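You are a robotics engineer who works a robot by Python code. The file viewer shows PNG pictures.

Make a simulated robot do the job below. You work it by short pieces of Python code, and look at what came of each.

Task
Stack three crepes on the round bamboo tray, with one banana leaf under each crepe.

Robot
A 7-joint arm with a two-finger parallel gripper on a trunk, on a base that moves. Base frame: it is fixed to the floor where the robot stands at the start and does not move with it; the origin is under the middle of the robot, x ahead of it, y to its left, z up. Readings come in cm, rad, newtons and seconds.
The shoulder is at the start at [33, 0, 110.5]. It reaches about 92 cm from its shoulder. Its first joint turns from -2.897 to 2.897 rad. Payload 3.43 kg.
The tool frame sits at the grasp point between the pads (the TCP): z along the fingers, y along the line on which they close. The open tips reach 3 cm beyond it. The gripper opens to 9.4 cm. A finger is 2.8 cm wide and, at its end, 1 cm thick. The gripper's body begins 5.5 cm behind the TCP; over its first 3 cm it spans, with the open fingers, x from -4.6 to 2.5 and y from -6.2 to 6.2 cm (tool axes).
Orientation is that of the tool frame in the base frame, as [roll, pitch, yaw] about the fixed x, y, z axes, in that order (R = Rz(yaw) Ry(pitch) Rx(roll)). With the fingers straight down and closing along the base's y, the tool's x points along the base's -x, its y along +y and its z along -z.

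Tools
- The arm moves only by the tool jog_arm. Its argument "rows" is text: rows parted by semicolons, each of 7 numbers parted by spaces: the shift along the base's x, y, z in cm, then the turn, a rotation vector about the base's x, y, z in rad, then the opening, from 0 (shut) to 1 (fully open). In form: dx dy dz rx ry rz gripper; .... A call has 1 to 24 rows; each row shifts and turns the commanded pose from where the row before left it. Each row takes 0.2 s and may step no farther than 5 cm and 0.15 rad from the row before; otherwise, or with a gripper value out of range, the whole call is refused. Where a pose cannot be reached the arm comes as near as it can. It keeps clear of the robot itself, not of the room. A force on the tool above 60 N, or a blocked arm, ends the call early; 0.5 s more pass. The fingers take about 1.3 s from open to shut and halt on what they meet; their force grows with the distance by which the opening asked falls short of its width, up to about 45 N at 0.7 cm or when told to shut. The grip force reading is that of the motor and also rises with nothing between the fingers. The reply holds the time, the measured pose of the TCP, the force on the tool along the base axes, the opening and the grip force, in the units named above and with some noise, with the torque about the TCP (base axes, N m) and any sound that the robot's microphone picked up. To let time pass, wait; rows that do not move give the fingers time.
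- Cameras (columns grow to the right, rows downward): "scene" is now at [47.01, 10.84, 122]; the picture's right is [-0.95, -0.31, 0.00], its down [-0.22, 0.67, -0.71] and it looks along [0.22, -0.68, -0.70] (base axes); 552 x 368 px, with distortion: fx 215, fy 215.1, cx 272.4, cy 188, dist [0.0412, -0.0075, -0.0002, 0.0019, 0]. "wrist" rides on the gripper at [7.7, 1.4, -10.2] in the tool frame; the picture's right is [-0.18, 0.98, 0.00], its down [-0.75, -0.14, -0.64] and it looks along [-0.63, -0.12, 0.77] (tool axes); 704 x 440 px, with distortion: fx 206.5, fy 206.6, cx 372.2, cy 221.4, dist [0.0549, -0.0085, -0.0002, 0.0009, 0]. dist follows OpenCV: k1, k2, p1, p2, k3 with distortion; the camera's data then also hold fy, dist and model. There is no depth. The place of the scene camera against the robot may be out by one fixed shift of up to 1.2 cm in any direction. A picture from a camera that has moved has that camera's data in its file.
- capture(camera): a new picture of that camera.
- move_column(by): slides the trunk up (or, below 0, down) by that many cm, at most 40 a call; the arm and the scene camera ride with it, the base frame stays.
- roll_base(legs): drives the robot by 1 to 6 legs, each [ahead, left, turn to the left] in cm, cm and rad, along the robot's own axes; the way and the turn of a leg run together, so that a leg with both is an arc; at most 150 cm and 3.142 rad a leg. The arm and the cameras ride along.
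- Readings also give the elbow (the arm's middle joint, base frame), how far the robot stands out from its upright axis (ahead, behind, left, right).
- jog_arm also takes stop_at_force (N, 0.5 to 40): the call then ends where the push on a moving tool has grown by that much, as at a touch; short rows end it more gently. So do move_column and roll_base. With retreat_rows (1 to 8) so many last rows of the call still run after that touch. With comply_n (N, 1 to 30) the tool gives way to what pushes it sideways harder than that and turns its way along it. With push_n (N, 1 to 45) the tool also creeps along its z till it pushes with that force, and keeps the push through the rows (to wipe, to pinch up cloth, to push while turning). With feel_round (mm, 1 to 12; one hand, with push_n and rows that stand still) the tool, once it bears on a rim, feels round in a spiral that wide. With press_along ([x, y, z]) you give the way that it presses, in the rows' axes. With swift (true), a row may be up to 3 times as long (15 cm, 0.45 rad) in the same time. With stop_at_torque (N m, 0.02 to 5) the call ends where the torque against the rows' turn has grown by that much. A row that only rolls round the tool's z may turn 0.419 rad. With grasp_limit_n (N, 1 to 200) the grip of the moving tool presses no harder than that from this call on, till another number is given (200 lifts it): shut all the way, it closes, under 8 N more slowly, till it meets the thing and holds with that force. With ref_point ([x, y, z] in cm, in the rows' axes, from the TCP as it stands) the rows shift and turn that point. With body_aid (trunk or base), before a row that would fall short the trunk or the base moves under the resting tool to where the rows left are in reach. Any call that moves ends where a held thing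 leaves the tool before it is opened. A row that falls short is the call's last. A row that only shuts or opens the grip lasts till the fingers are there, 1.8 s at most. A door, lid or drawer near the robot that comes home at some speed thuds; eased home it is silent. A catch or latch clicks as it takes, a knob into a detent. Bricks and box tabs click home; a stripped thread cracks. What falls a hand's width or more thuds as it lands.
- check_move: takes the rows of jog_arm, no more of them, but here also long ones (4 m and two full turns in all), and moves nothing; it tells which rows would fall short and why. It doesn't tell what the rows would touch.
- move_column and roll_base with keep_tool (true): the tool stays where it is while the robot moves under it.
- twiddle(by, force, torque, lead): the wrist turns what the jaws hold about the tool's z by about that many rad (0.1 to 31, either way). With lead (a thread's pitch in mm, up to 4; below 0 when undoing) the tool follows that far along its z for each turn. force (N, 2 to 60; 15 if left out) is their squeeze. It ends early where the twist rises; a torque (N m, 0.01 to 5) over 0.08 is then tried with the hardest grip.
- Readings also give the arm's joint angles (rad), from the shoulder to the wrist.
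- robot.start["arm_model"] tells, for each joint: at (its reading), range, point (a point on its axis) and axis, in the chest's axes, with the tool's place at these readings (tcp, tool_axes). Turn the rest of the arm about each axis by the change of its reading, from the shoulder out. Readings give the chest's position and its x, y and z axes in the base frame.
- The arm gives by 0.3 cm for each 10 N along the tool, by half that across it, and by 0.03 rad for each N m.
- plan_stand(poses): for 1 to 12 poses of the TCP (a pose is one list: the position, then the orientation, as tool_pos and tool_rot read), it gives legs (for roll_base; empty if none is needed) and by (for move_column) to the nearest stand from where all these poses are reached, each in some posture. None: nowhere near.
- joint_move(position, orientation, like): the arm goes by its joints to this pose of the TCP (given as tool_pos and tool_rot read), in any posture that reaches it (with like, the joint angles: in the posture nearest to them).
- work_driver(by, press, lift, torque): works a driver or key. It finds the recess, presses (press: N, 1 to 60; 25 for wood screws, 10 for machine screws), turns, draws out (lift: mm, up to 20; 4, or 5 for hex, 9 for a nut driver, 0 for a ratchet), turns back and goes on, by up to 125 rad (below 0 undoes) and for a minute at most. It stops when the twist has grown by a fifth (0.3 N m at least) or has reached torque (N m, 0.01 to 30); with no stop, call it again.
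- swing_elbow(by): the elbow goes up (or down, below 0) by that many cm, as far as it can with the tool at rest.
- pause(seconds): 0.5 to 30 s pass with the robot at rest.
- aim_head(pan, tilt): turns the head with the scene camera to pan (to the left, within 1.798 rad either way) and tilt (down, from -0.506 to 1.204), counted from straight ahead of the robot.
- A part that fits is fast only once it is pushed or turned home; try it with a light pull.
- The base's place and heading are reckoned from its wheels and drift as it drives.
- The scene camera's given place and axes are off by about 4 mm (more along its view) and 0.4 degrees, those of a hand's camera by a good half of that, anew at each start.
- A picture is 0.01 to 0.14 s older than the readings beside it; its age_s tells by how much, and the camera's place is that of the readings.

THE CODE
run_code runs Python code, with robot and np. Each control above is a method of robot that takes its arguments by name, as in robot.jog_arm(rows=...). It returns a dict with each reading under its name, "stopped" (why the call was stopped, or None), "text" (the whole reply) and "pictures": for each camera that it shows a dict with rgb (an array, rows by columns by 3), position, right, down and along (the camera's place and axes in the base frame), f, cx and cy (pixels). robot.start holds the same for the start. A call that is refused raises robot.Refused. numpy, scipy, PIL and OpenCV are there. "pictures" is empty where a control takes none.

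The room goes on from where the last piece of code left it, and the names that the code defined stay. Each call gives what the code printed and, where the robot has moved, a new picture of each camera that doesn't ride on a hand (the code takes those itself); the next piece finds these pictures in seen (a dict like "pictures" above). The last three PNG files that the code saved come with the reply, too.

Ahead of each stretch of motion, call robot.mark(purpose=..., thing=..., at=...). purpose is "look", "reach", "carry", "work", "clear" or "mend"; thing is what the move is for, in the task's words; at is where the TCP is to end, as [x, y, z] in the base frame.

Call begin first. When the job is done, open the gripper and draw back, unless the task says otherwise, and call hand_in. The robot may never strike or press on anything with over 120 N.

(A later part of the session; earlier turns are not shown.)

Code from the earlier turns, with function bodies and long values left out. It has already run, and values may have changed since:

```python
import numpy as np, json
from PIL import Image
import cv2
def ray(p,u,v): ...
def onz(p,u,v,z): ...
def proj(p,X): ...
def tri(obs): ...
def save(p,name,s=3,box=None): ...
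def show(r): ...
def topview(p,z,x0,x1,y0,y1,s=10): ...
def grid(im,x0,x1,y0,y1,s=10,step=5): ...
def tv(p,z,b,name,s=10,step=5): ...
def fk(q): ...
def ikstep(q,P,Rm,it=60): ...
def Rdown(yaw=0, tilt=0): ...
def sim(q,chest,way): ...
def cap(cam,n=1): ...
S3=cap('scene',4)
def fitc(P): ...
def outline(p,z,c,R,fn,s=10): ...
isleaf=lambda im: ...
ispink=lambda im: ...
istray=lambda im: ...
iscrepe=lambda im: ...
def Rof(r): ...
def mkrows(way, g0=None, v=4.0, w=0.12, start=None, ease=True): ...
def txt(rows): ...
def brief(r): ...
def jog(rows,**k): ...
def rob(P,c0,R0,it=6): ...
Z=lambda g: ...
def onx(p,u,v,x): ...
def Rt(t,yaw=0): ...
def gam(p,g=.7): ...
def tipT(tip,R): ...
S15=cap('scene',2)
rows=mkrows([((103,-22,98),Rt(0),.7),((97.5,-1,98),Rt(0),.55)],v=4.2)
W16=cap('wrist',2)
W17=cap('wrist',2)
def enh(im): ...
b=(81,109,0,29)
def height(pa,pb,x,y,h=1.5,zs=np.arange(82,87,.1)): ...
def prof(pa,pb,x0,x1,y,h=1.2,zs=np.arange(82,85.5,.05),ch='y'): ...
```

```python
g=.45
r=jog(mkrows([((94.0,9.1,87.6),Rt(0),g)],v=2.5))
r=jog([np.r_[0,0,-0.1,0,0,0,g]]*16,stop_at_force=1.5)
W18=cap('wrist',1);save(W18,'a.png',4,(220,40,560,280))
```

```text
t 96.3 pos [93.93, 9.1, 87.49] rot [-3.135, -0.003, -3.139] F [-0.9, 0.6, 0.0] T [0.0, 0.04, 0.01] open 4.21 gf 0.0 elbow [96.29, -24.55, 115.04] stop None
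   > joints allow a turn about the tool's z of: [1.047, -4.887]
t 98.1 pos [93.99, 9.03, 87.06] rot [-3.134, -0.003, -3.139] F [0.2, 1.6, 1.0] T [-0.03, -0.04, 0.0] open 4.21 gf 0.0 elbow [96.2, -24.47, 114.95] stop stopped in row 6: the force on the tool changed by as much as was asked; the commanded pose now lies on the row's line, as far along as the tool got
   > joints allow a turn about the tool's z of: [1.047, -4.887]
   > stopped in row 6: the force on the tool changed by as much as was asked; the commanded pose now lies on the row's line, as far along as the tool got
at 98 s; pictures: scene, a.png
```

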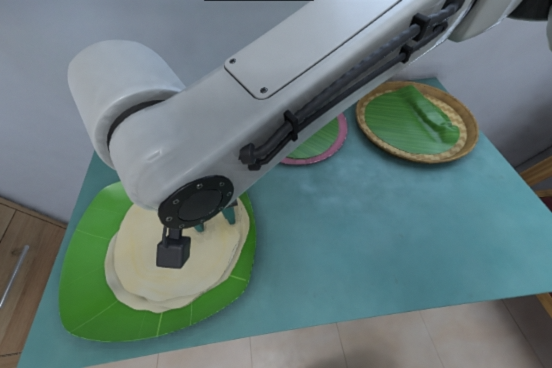

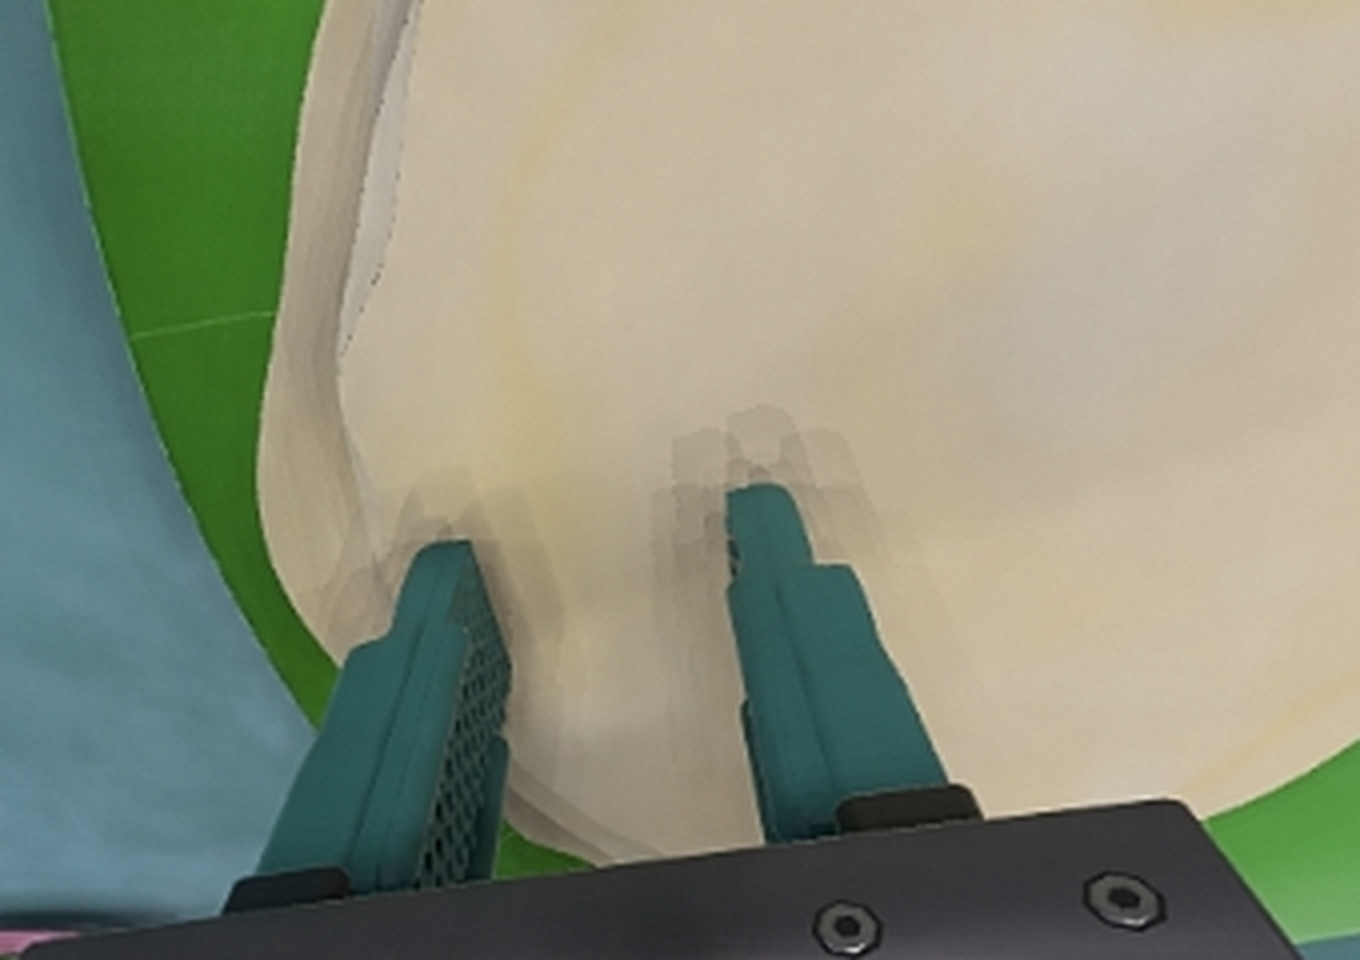

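```python
rows=[Z(g)]*3+[np.r_[0,.22,-.06,0,0,0,g]]*11+[Z(g)]*2
r=jog(rows,push_n=2.5)
W18=cap('wrist',1);save(W18,'a.png',4,(220,40,560,280))
save(cap('scene',1),'b.png',6,(60,150,290,335))
```

```text
t 101.4 pos [94.16, 11.39, 86.42] rot [-3.134, -0.003, -3.139] F [0.3, 0.2, 1.9] T [-0.04, -0.01, 0.03] open 4.25 gf 0.3 elbow [97.01, -22.02, 114.07] stop None
   > mean force: [0.24, 0.22, 1.54]
   > joints allow a turn about the tool's z of: [1.047, -4.887]
at 101 s; pictures: scene, a.png, b.png
```

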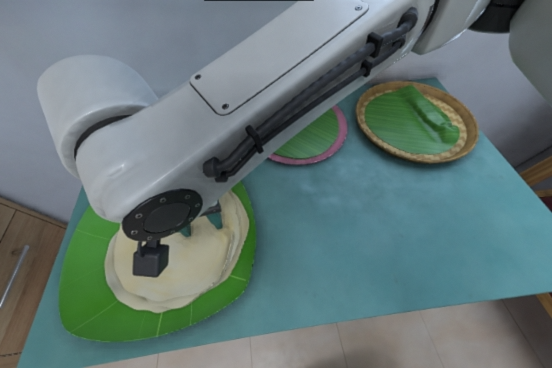

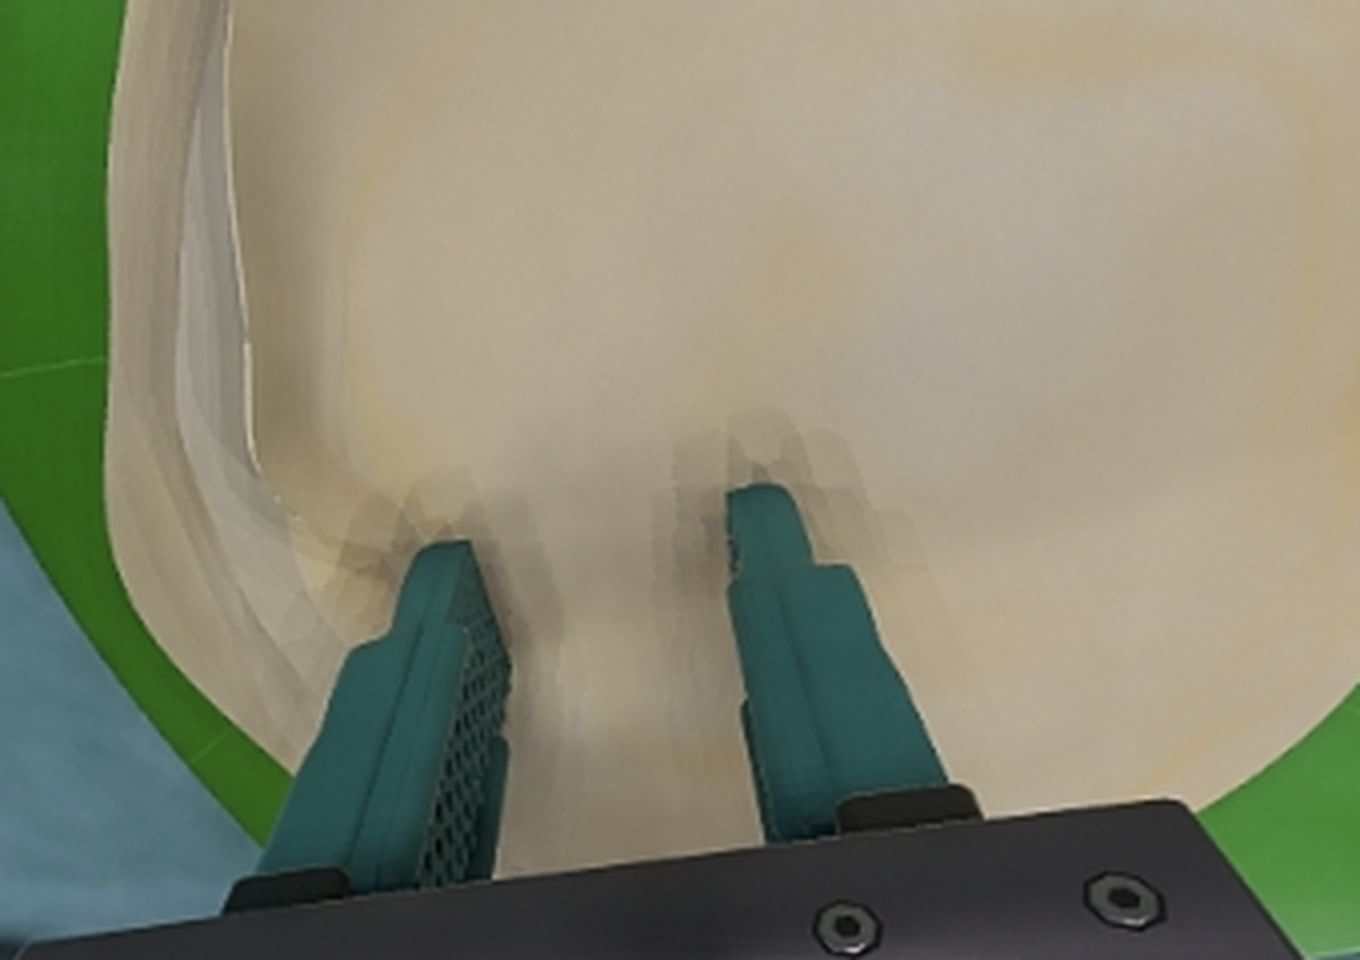

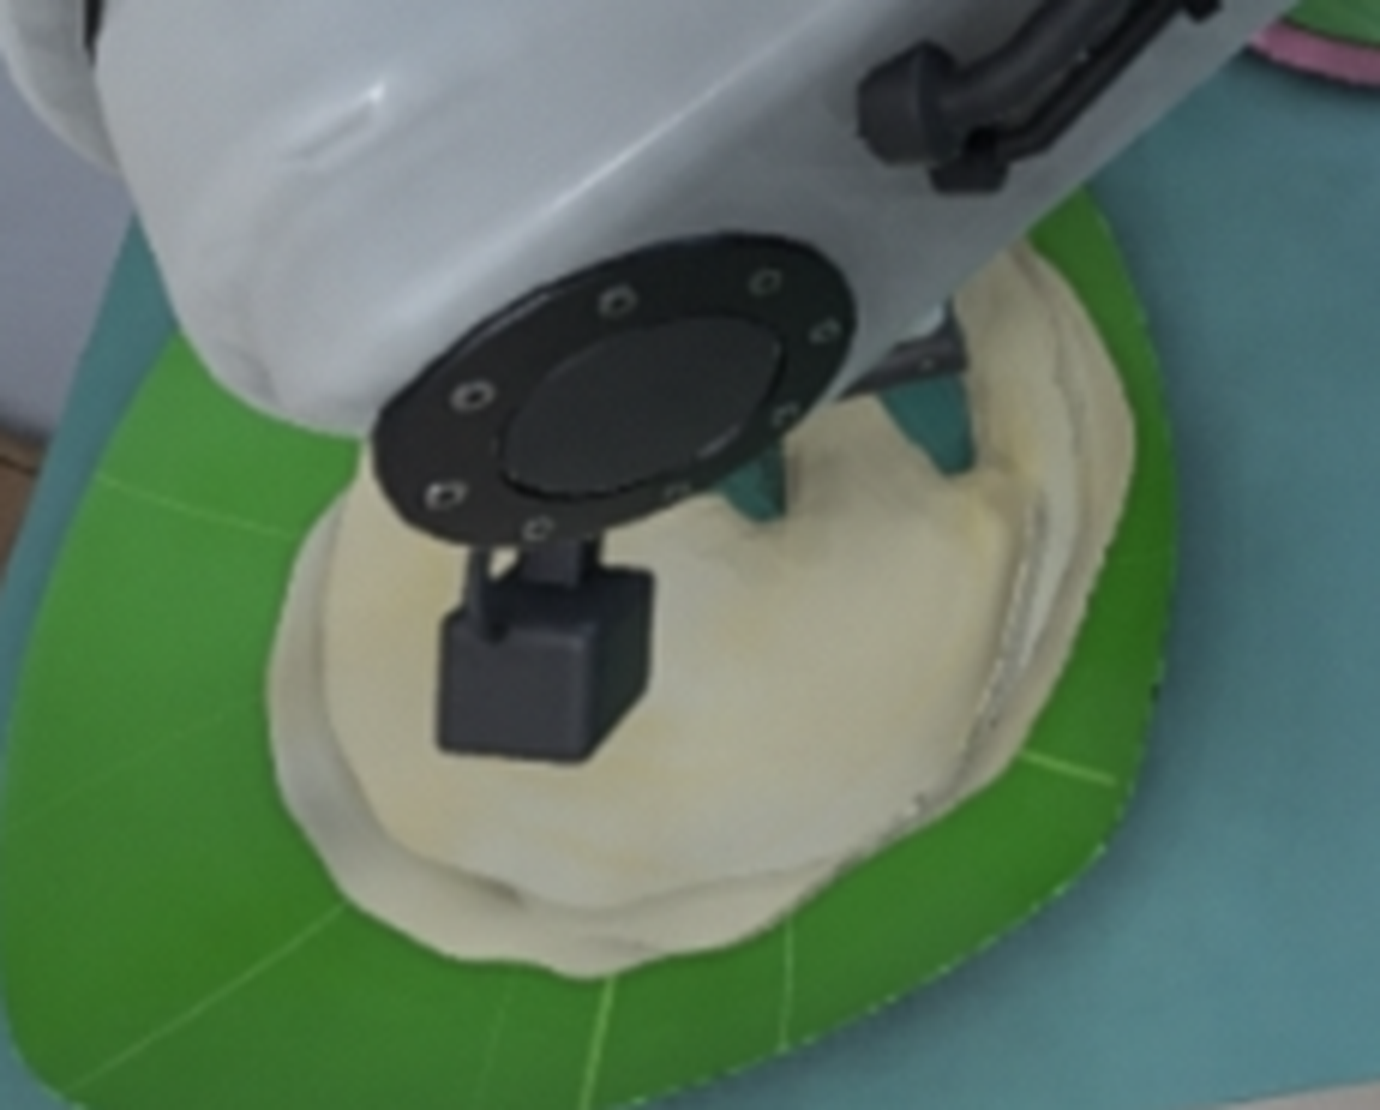

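```python
W19=cap('wrist',6)
def enh2(im,k=5):
    g=im.astype(float);m=np.median(g[60:140,330:420].reshape(-1,3),0);return np.clip(170+(g-m)*k,0,255).astype('u1')
save(dict(rgb=enh2(W19['rgb'],3.5)),'a.png',6,(230,20,450,250))
b=(82,104,2,20)
Image.fromarray(np.hstack([grid(topview(dict(p_,rgb=enh2(p_['rgb'],3)),83.5,*b,40),*b,40,1) for p_ in (W17,W19)])).save('b.png')
```

```text
at 101 s; pictures: a.png, b.png
```

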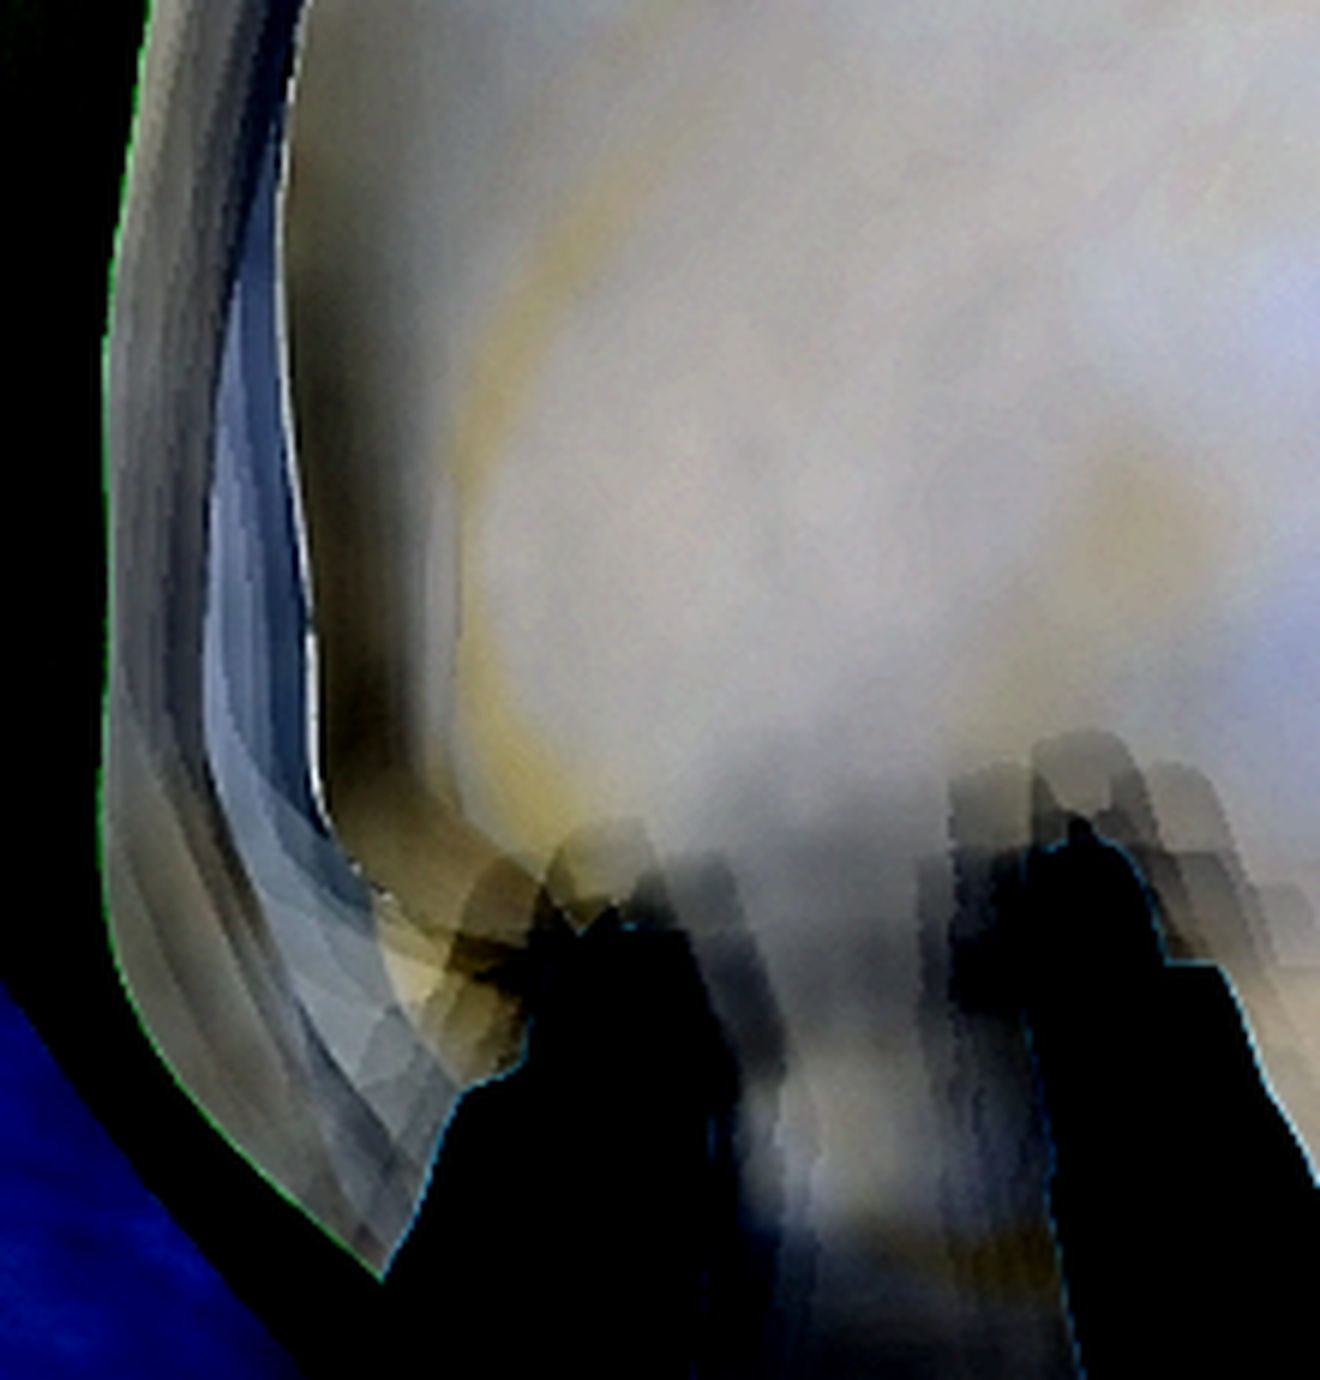

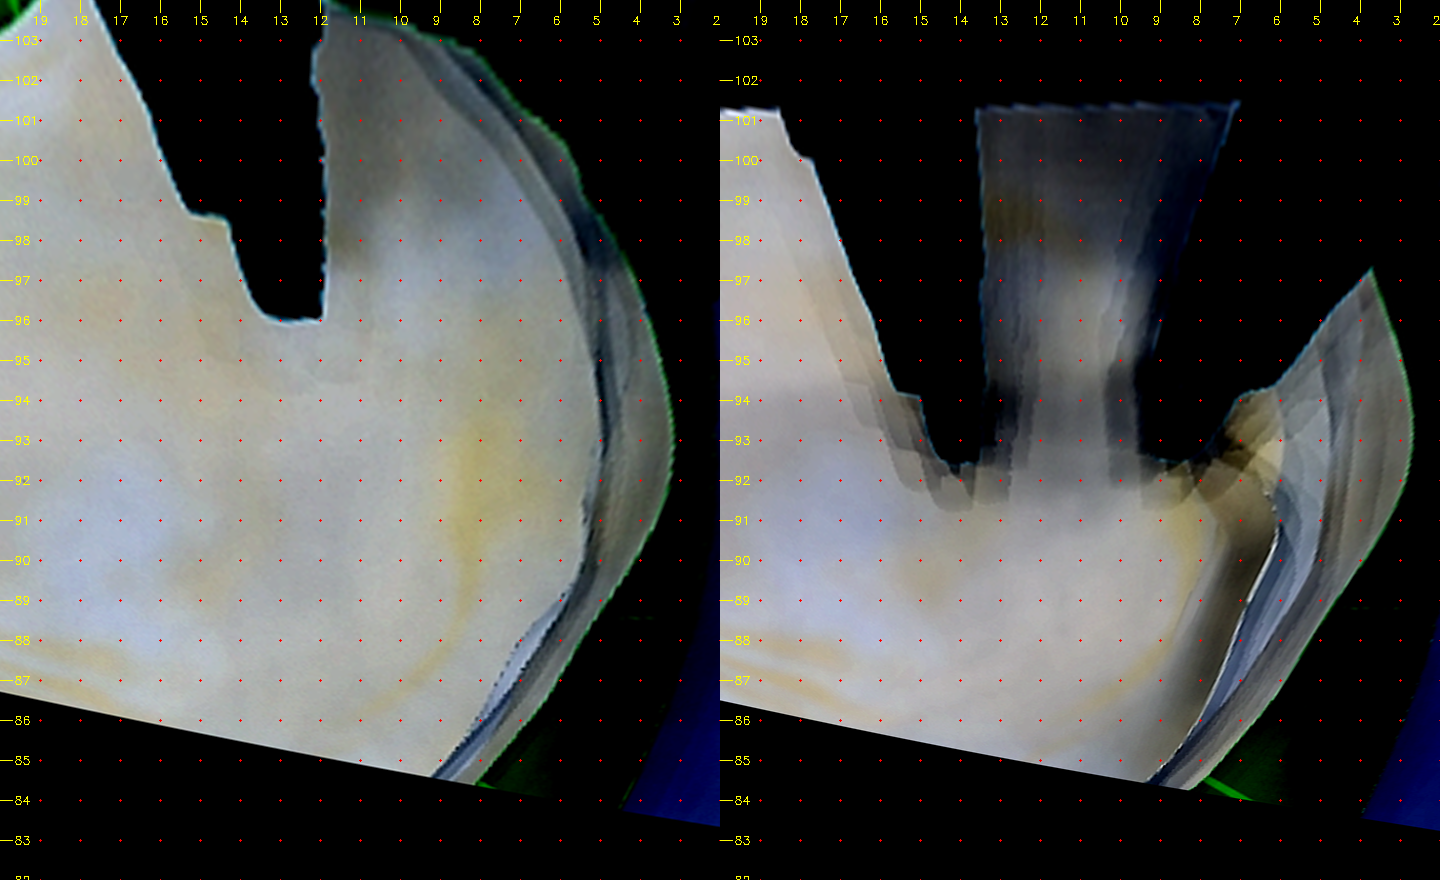

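```python
robot.mark(purpose='mend',thing='crepe',at=[94,9.3,88.3])
g=.36
r=jog(mkrows([((94.1,11.2,88.0),Rt(0),.45),((94.0,9.3,88.6),Rt(-.1),g)],v=1.0))
W20=cap('wrist',4)
save(dict(rgb=enh2(W20['rgb'],3)),'a.png',6,(230,20,450,250))
Image.fromarray(np.hstack([grid(topview(dict(p_,rgb=enh2(p_['rgb'],3)),83.5,*b,40),*b,40,1) for p_ in (W17,W20)])).save('b.png')
```

```text
t 103.0 pos [93.77, 9.25, 88.68] rot [-3.047, 0.002, 3.139] F [-0.2, 0.7, 1.0] T [0.03, -0.01, -0.06] open 3.35 gf 0.1 elbow [96.41, -22.47, 116.29] stop None
   > joints allow a turn about the tool's z of: [1.047, -4.887]
at 103 s; pictures: scene, a.png, b.png
```

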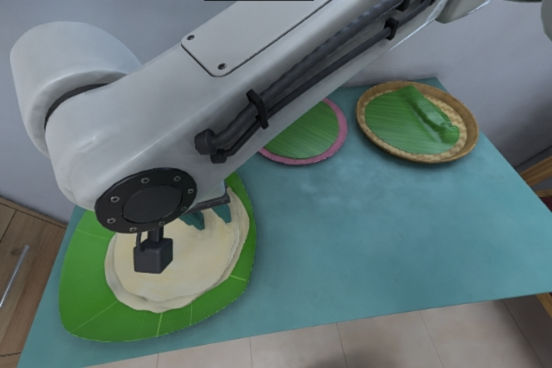

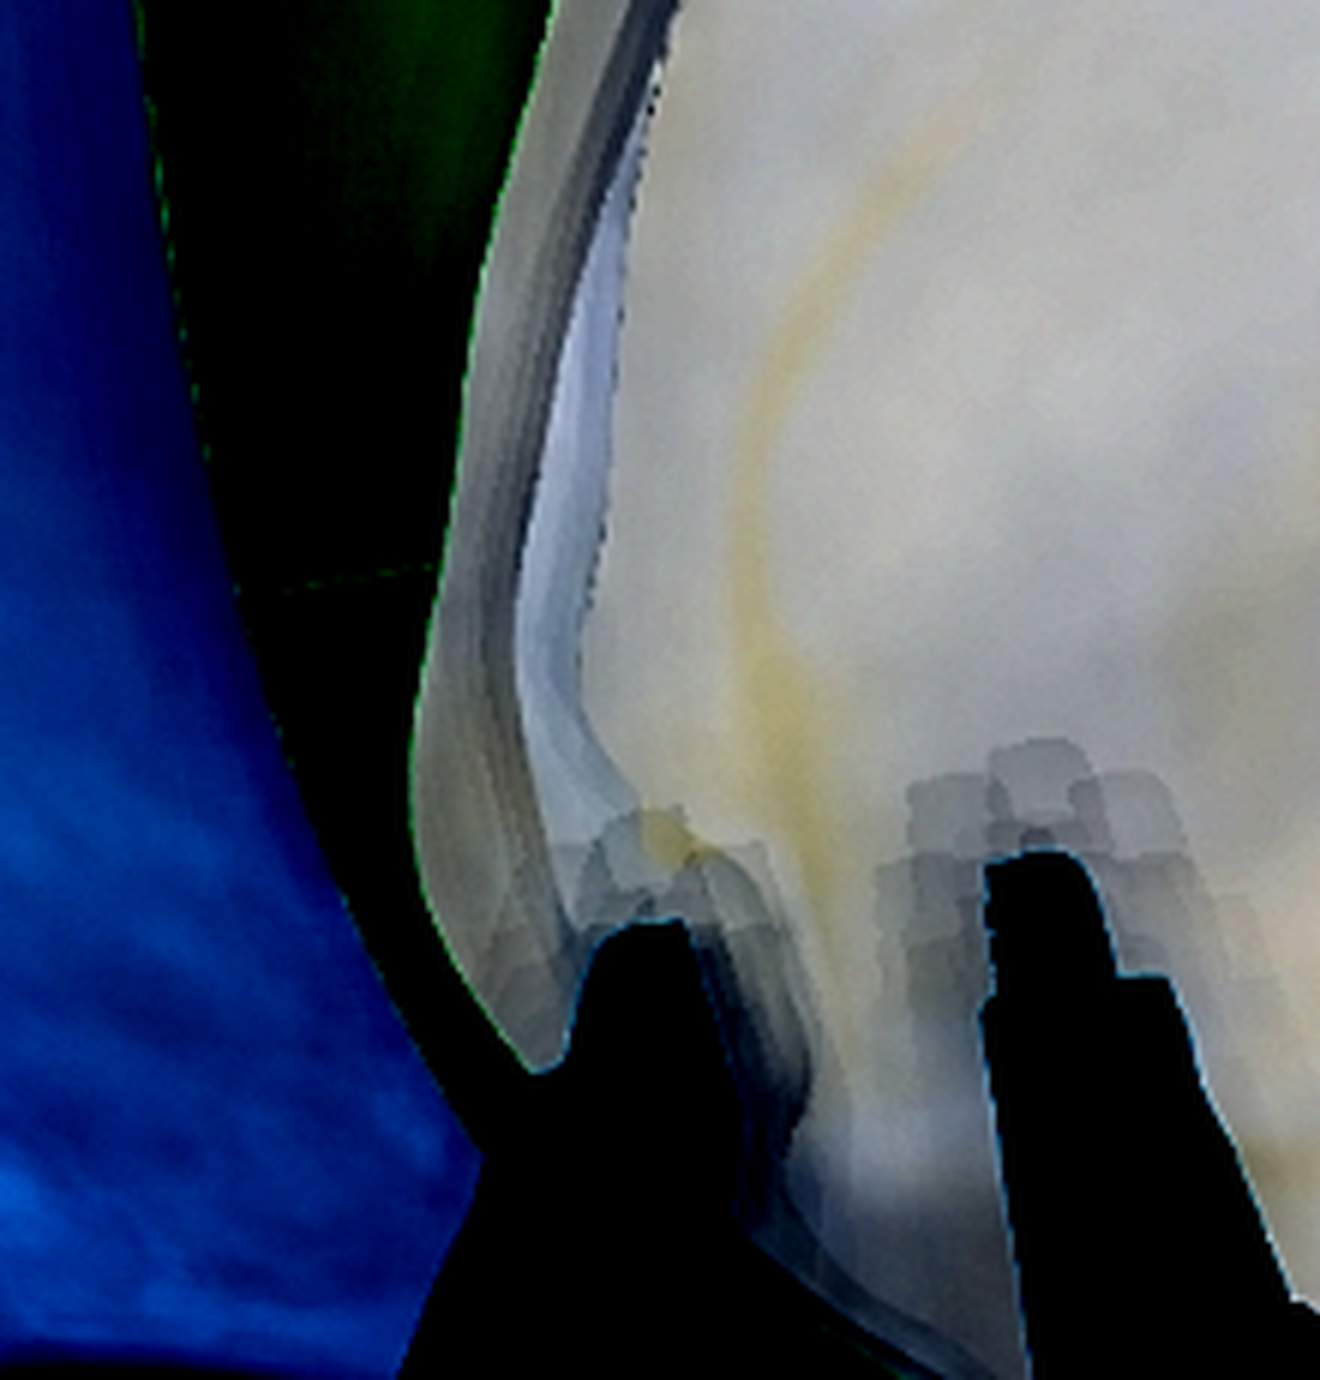

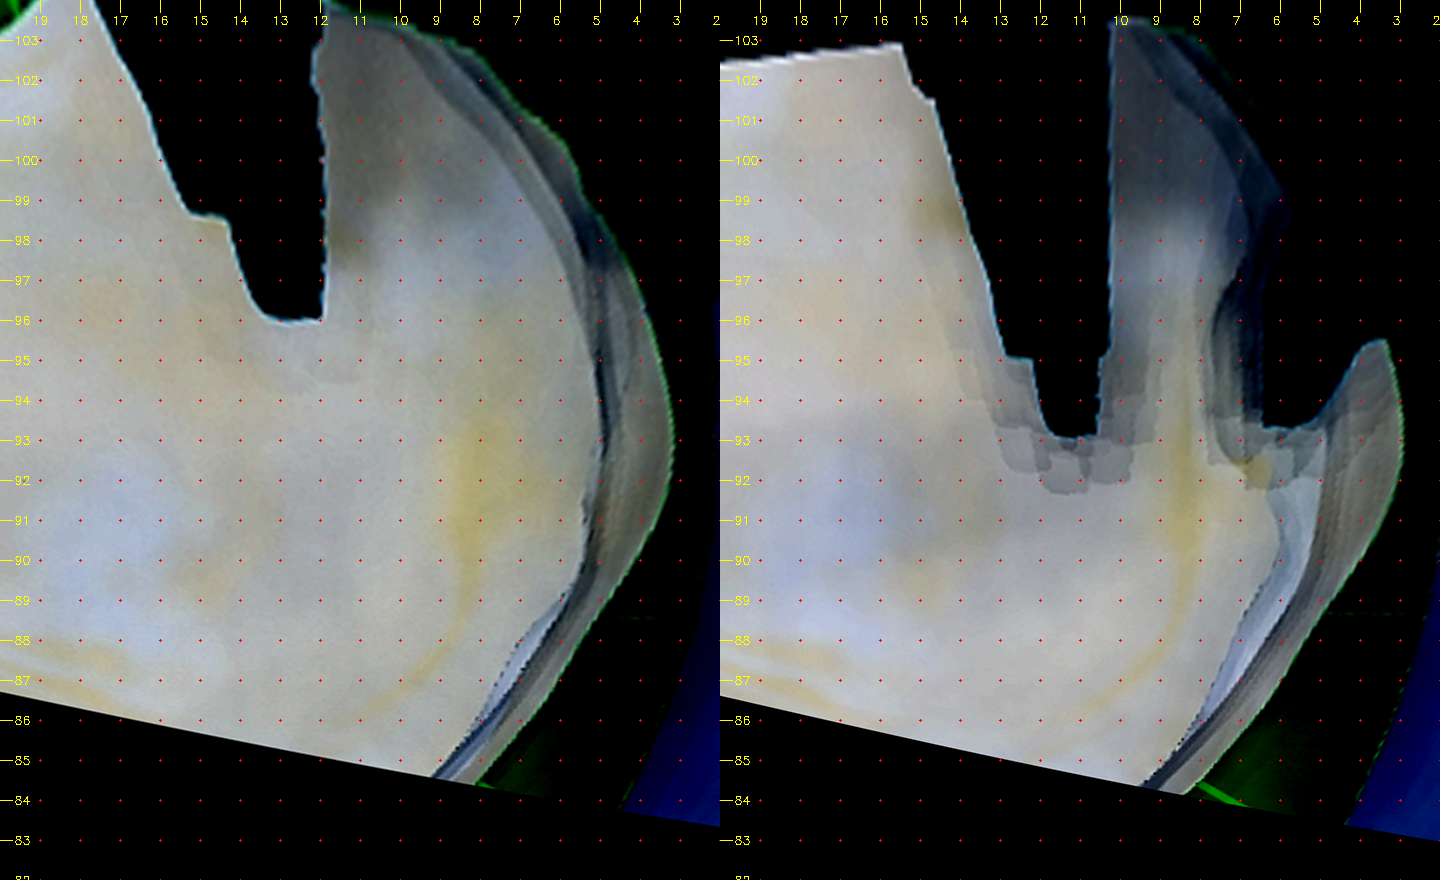

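```python
S20=cap('scene',6);W20=cap('wrist',6)
im=S20['rgb'].astype(float);im=np.clip((im-110)*2.6+40,0,255).astype('u1')
save(dict(rgb=im),'a.png',16,(195,180,265,260))
im=W20['rgb'].astype(float);im=np.clip((im-60)*1.9,0,255).astype('u1')
save(dict(rgb=im),'b.png',11,(305,120,405,240))
print(W20['position'],S20['position'])
```

```text
[86.01 11.71 98.67] [ 78.79   2.82 119.71]
at 103 s; pictures: a.png, b.png
```

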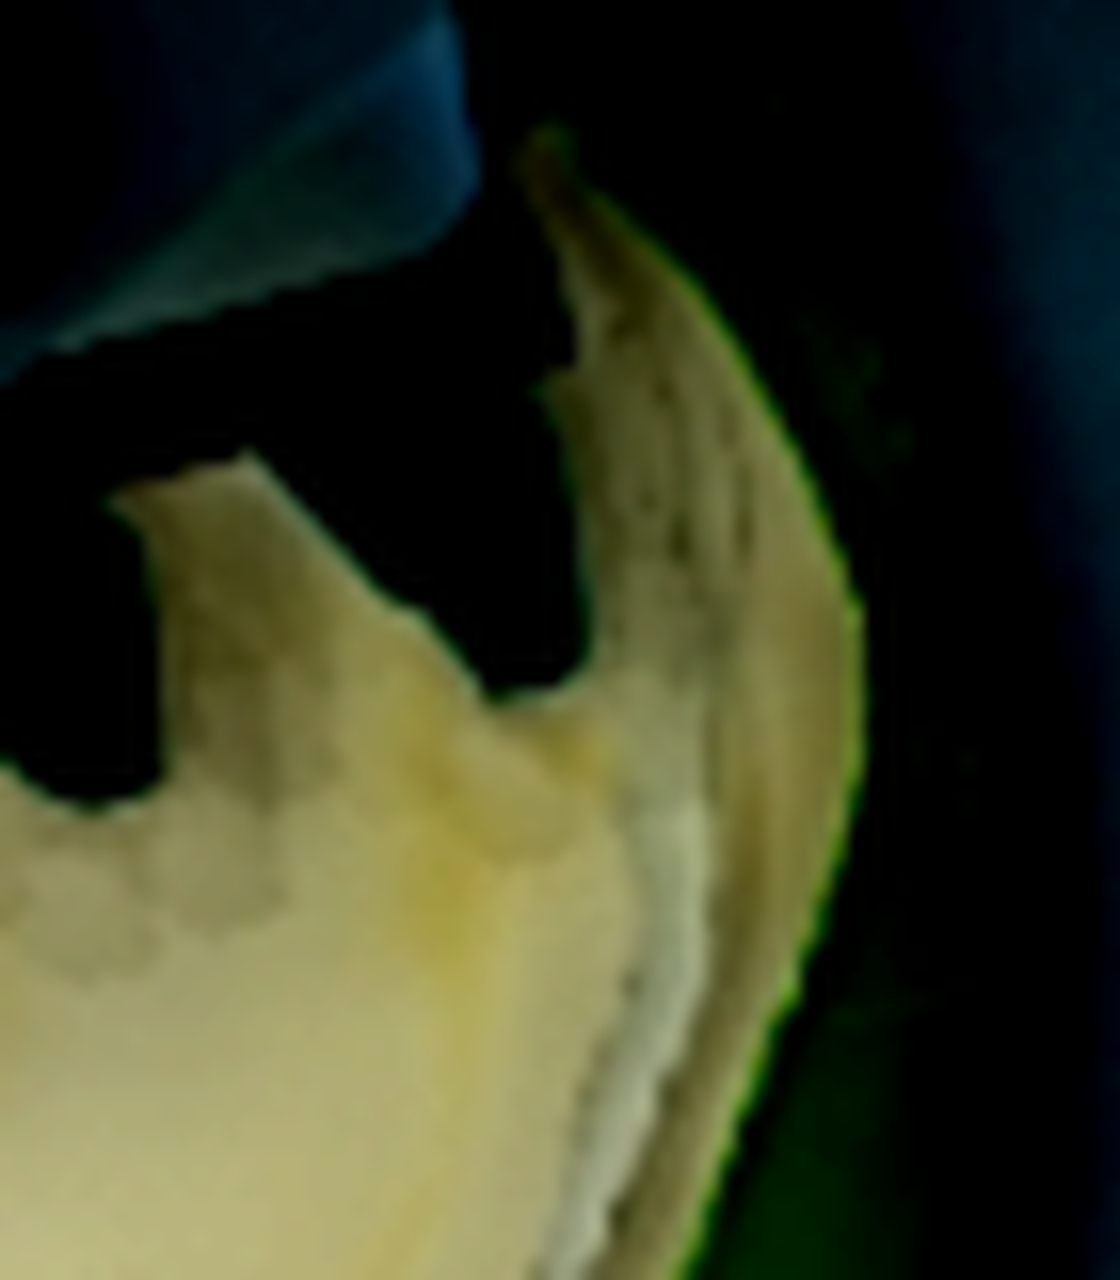

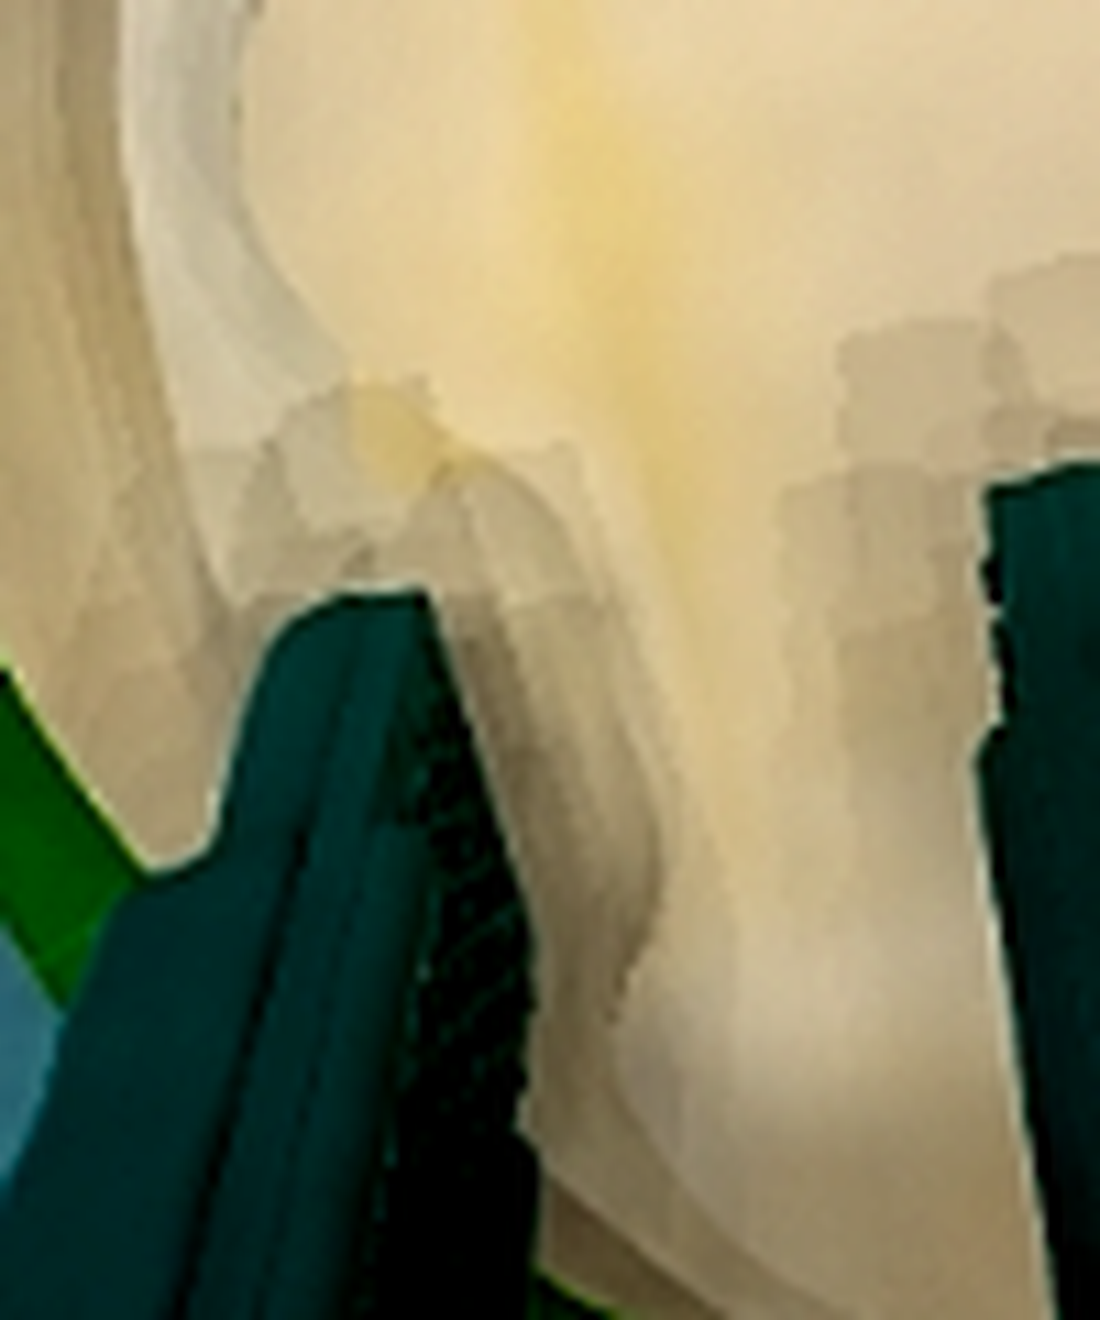

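```python
robot.mark(purpose='reach',thing='crepe',at=[94,23,86.1])
rows=mkrows([((94.0,16,89.3),Rt(0),g),((94.0,22.8,87.6),Rt(0),g)],v=3)
print(robot.check_move(rows=txt(rows))['text'])
r=jog(rows)
W21=cap('wrist',3)
b=(82,104,13,31)
Image.fromarray(np.hstack([grid(topview(dict(p_,rgb=enh2(p_['rgb'],2)),83.1,*b,40),*b,40,1) for p_ in (W17,W21)])).save('b.png')
save(W21,'a.png',2)
```

```text
every row is in reach
t 104.6 pos [94.07, 23.03, 87.51] rot [-3.14, 0.0, -3.137] F [-0.2, 0.5, 0.5] T [-0.02, 0.0, 0.03] open 3.35 gf 0.0 elbow [97.54, -10.81, 113.59] stop None
   > joints allow a turn about the tool's z of: [1.047, -4.887]
at 105 s; pictures: scene, b.png, a.png
```

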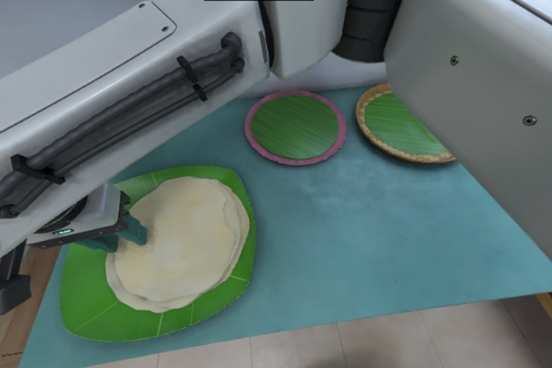

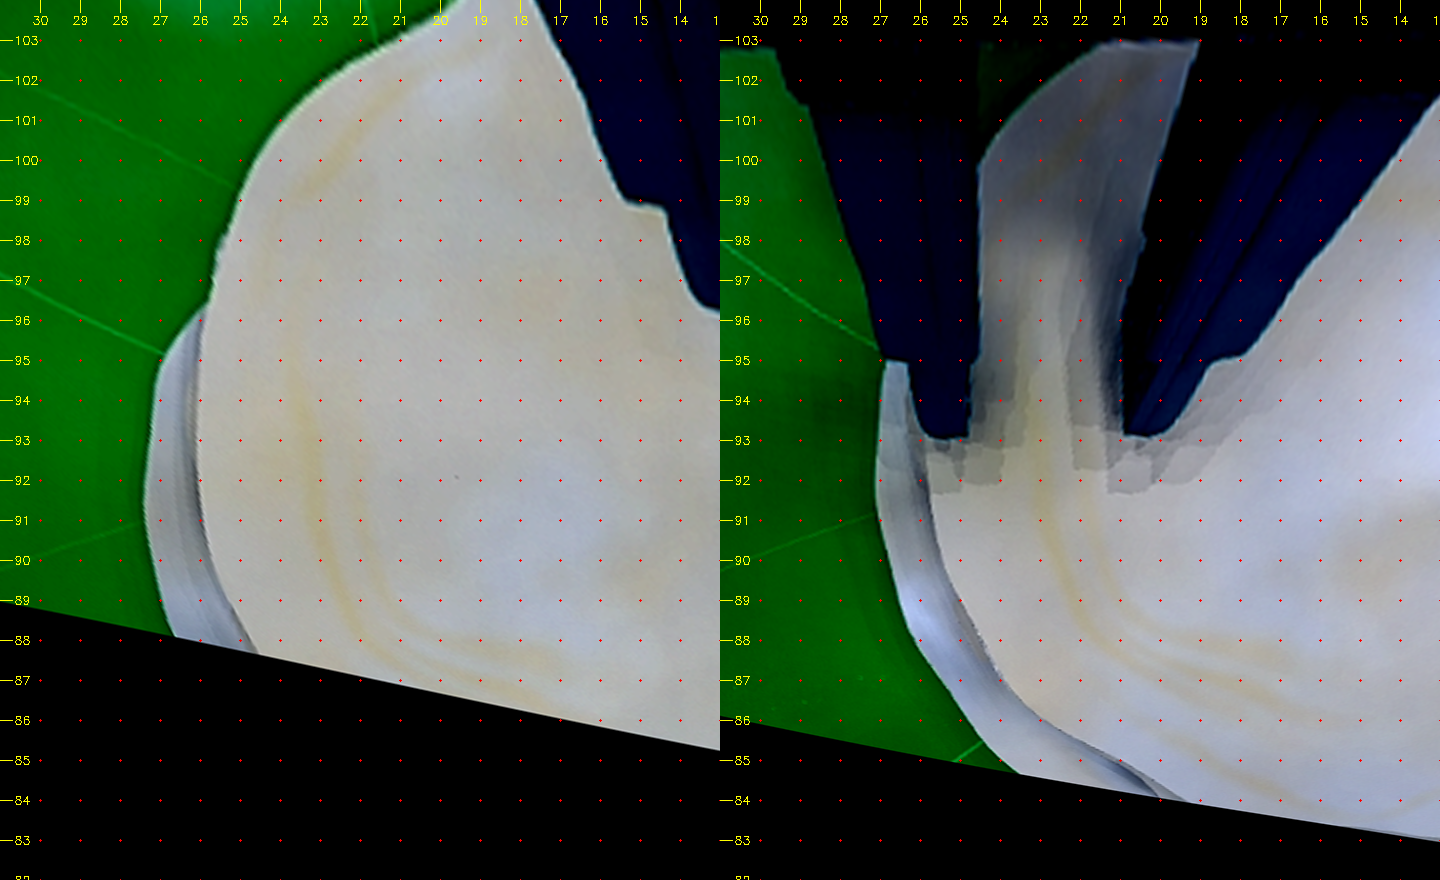

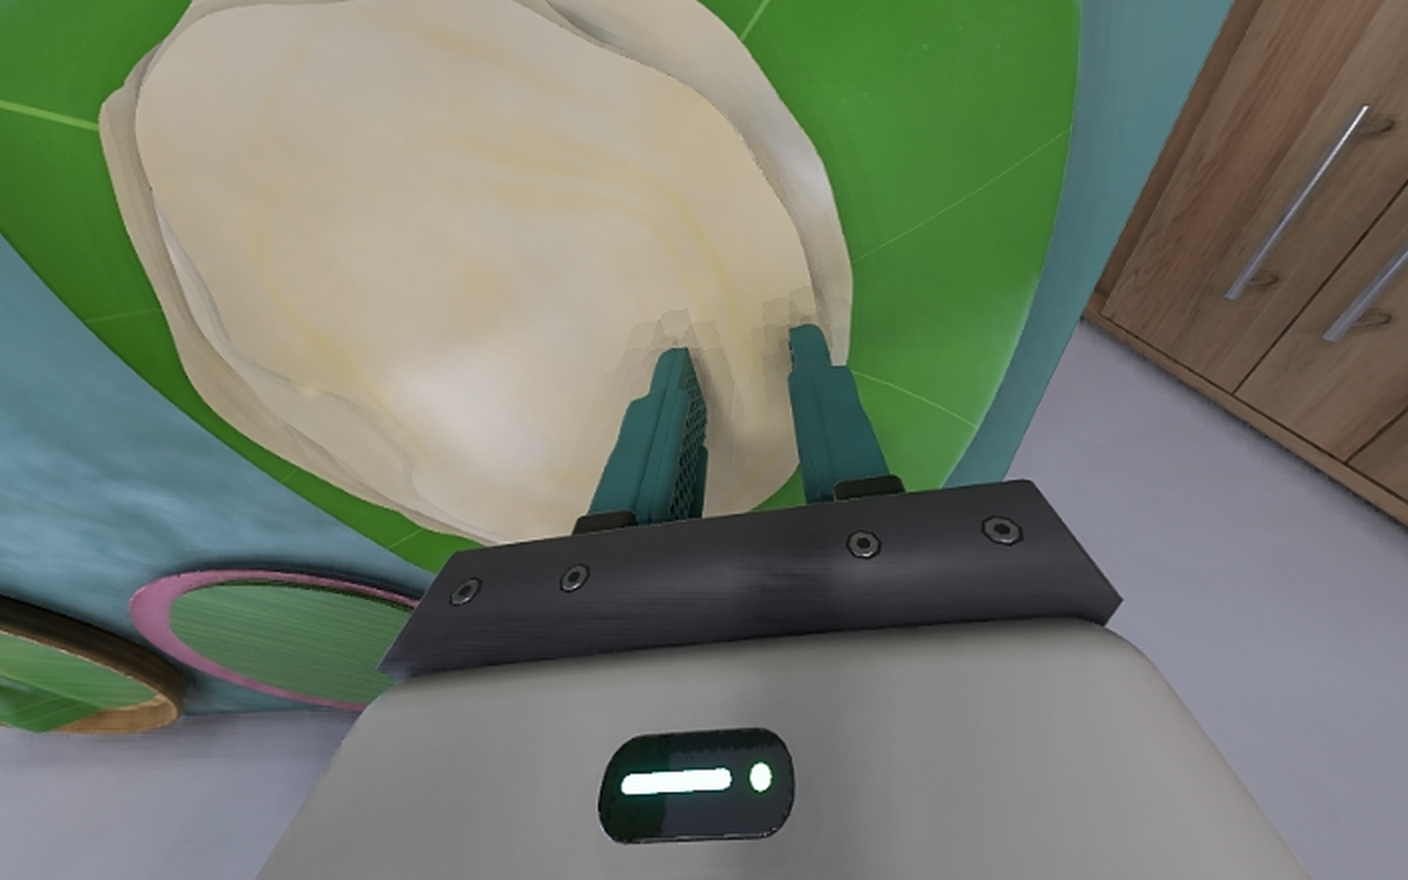

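```python
g=.41
r=jog(mkrows([((94.1,22.4,86.8),Rt(0),g)],v=1.0))
r=jog([np.r_[0,0,-0.1,0,0,0,g]]*12,stop_at_force=2.5)
r=jog([Z(g)]*4,push_n=3.5)
W22=cap('wrist',1);save(W22,'a.png',4,(220,40,560,280))
```

```text
t 105.6 pos [94.16, 22.4, 86.8] rot [-3.139, 0.0, 3.138] F [-0.3, 0.3, -0.3] T [-0.02, 0.01, 0.04] open 3.83 gf 0.0 elbow [97.52, -11.32, 113.26] stop None
   > joints allow a turn about the tool's z of: [1.047, -4.887]
t 107.8 pos [94.13, 22.26, 86.12] rot [-3.139, 0.0, 3.138] F [-0.8, -0.1, 2.5] T [0.02, 0.02, -0.01] open 3.82 gf 0.1 elbow [97.51, -11.67, 112.76] stop stopped in row 8: the force on the tool changed by as much as was asked; the commanded pose now lies on the row's line, as far along as the tool got
   > joints allow a turn about the tool's z of: [0.873, -4.887]
   > stopped in row 8: the force on the tool changed by as much as was asked; the commanded pose now lies on the row's line, as far along as the tool got
t 108.7 pos [94.08, 22.27, 86.1] rot [-3.139, 0.002, 3.136] F [0.1, -0.5, 3.8] T [0.02, -0.01, 0.0] open 3.82 gf 0.0 elbow [97.51, -11.67, 112.76] stop None
   > mean force: [0.11, -0.08, 2.54]
   > joints allow a turn about the tool's z of: [0.873, -4.887]
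at 109 s; pictures: scene, a.png
```

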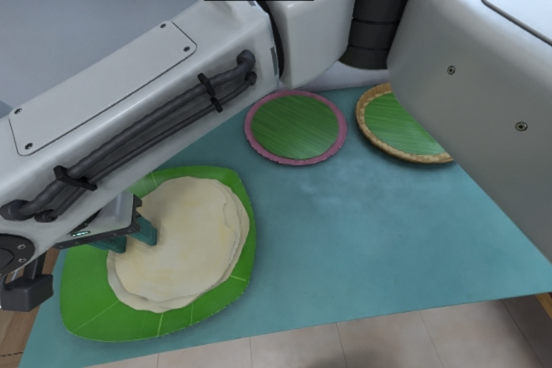

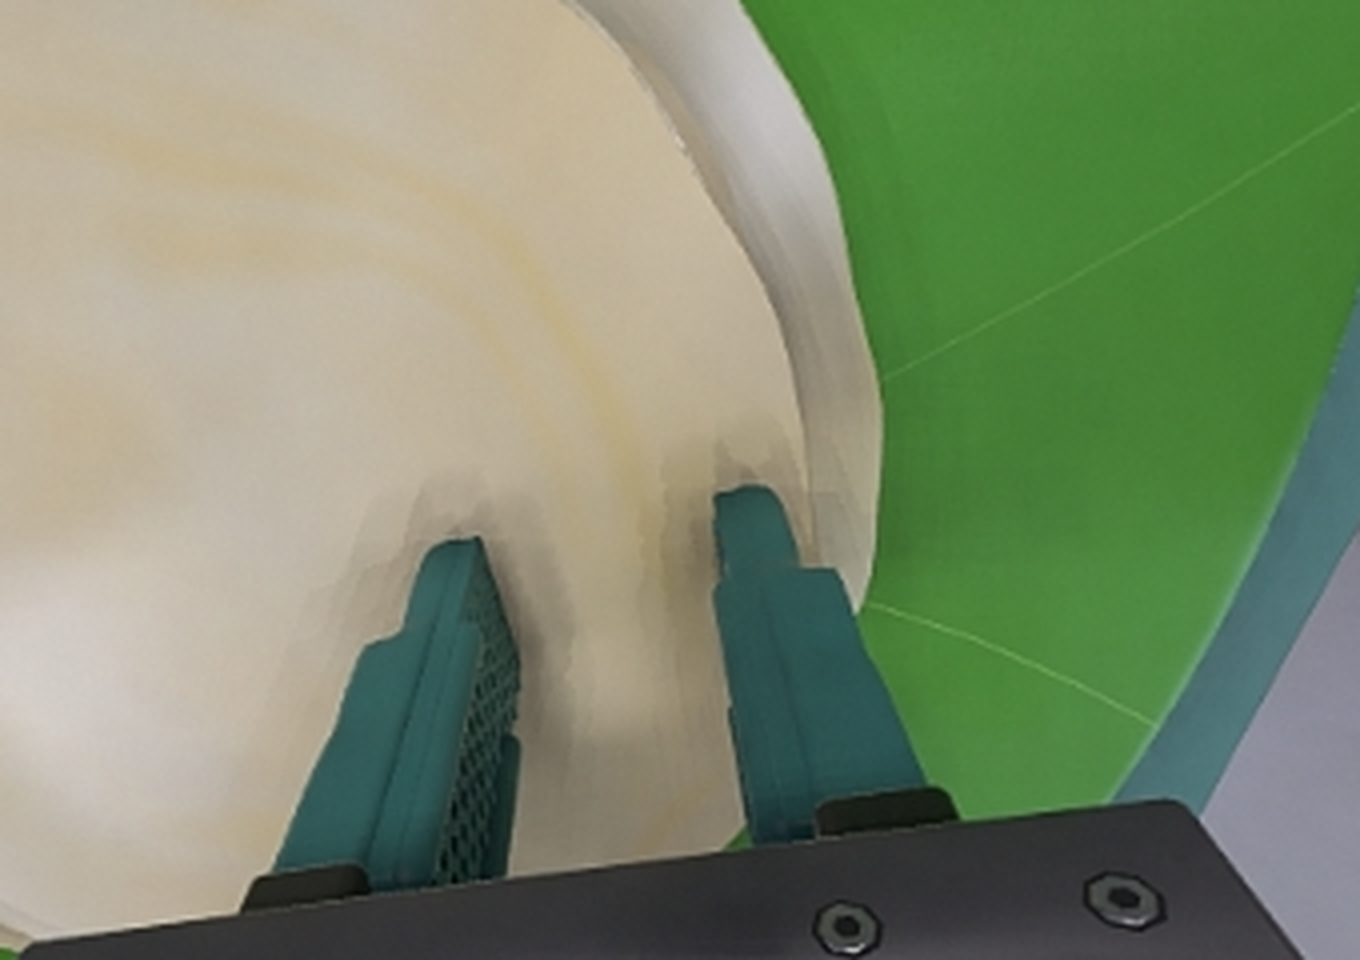

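```python
r=jog([Z(.16)]*2)
W22=cap('wrist',2);save(W22,'a.png',4,(220,40,560,280))
save(dict(rgb=enh2(W22['rgb'],2.5)),'b.png',7,(290,60,470,250))
save(cap('scene',2),'c.png',7,(70,165,270,335))
```

```text
t 111.1 pos [94.09, 22.26, 86.1] rot [-3.141, 0.005, 3.136] F [0.2, -0.3, 3.1] T [0.02, -0.02, 0.01] open 1.82 gf 0.1 elbow [97.64, -11.43, 112.68] stop None
   > mean force: [0.14, -0.07, 3.68]
   > joints allow a turn about the tool's z of: [0.873, -4.887]
at 111 s; pictures: scene, a.png, b.png, c.png
```

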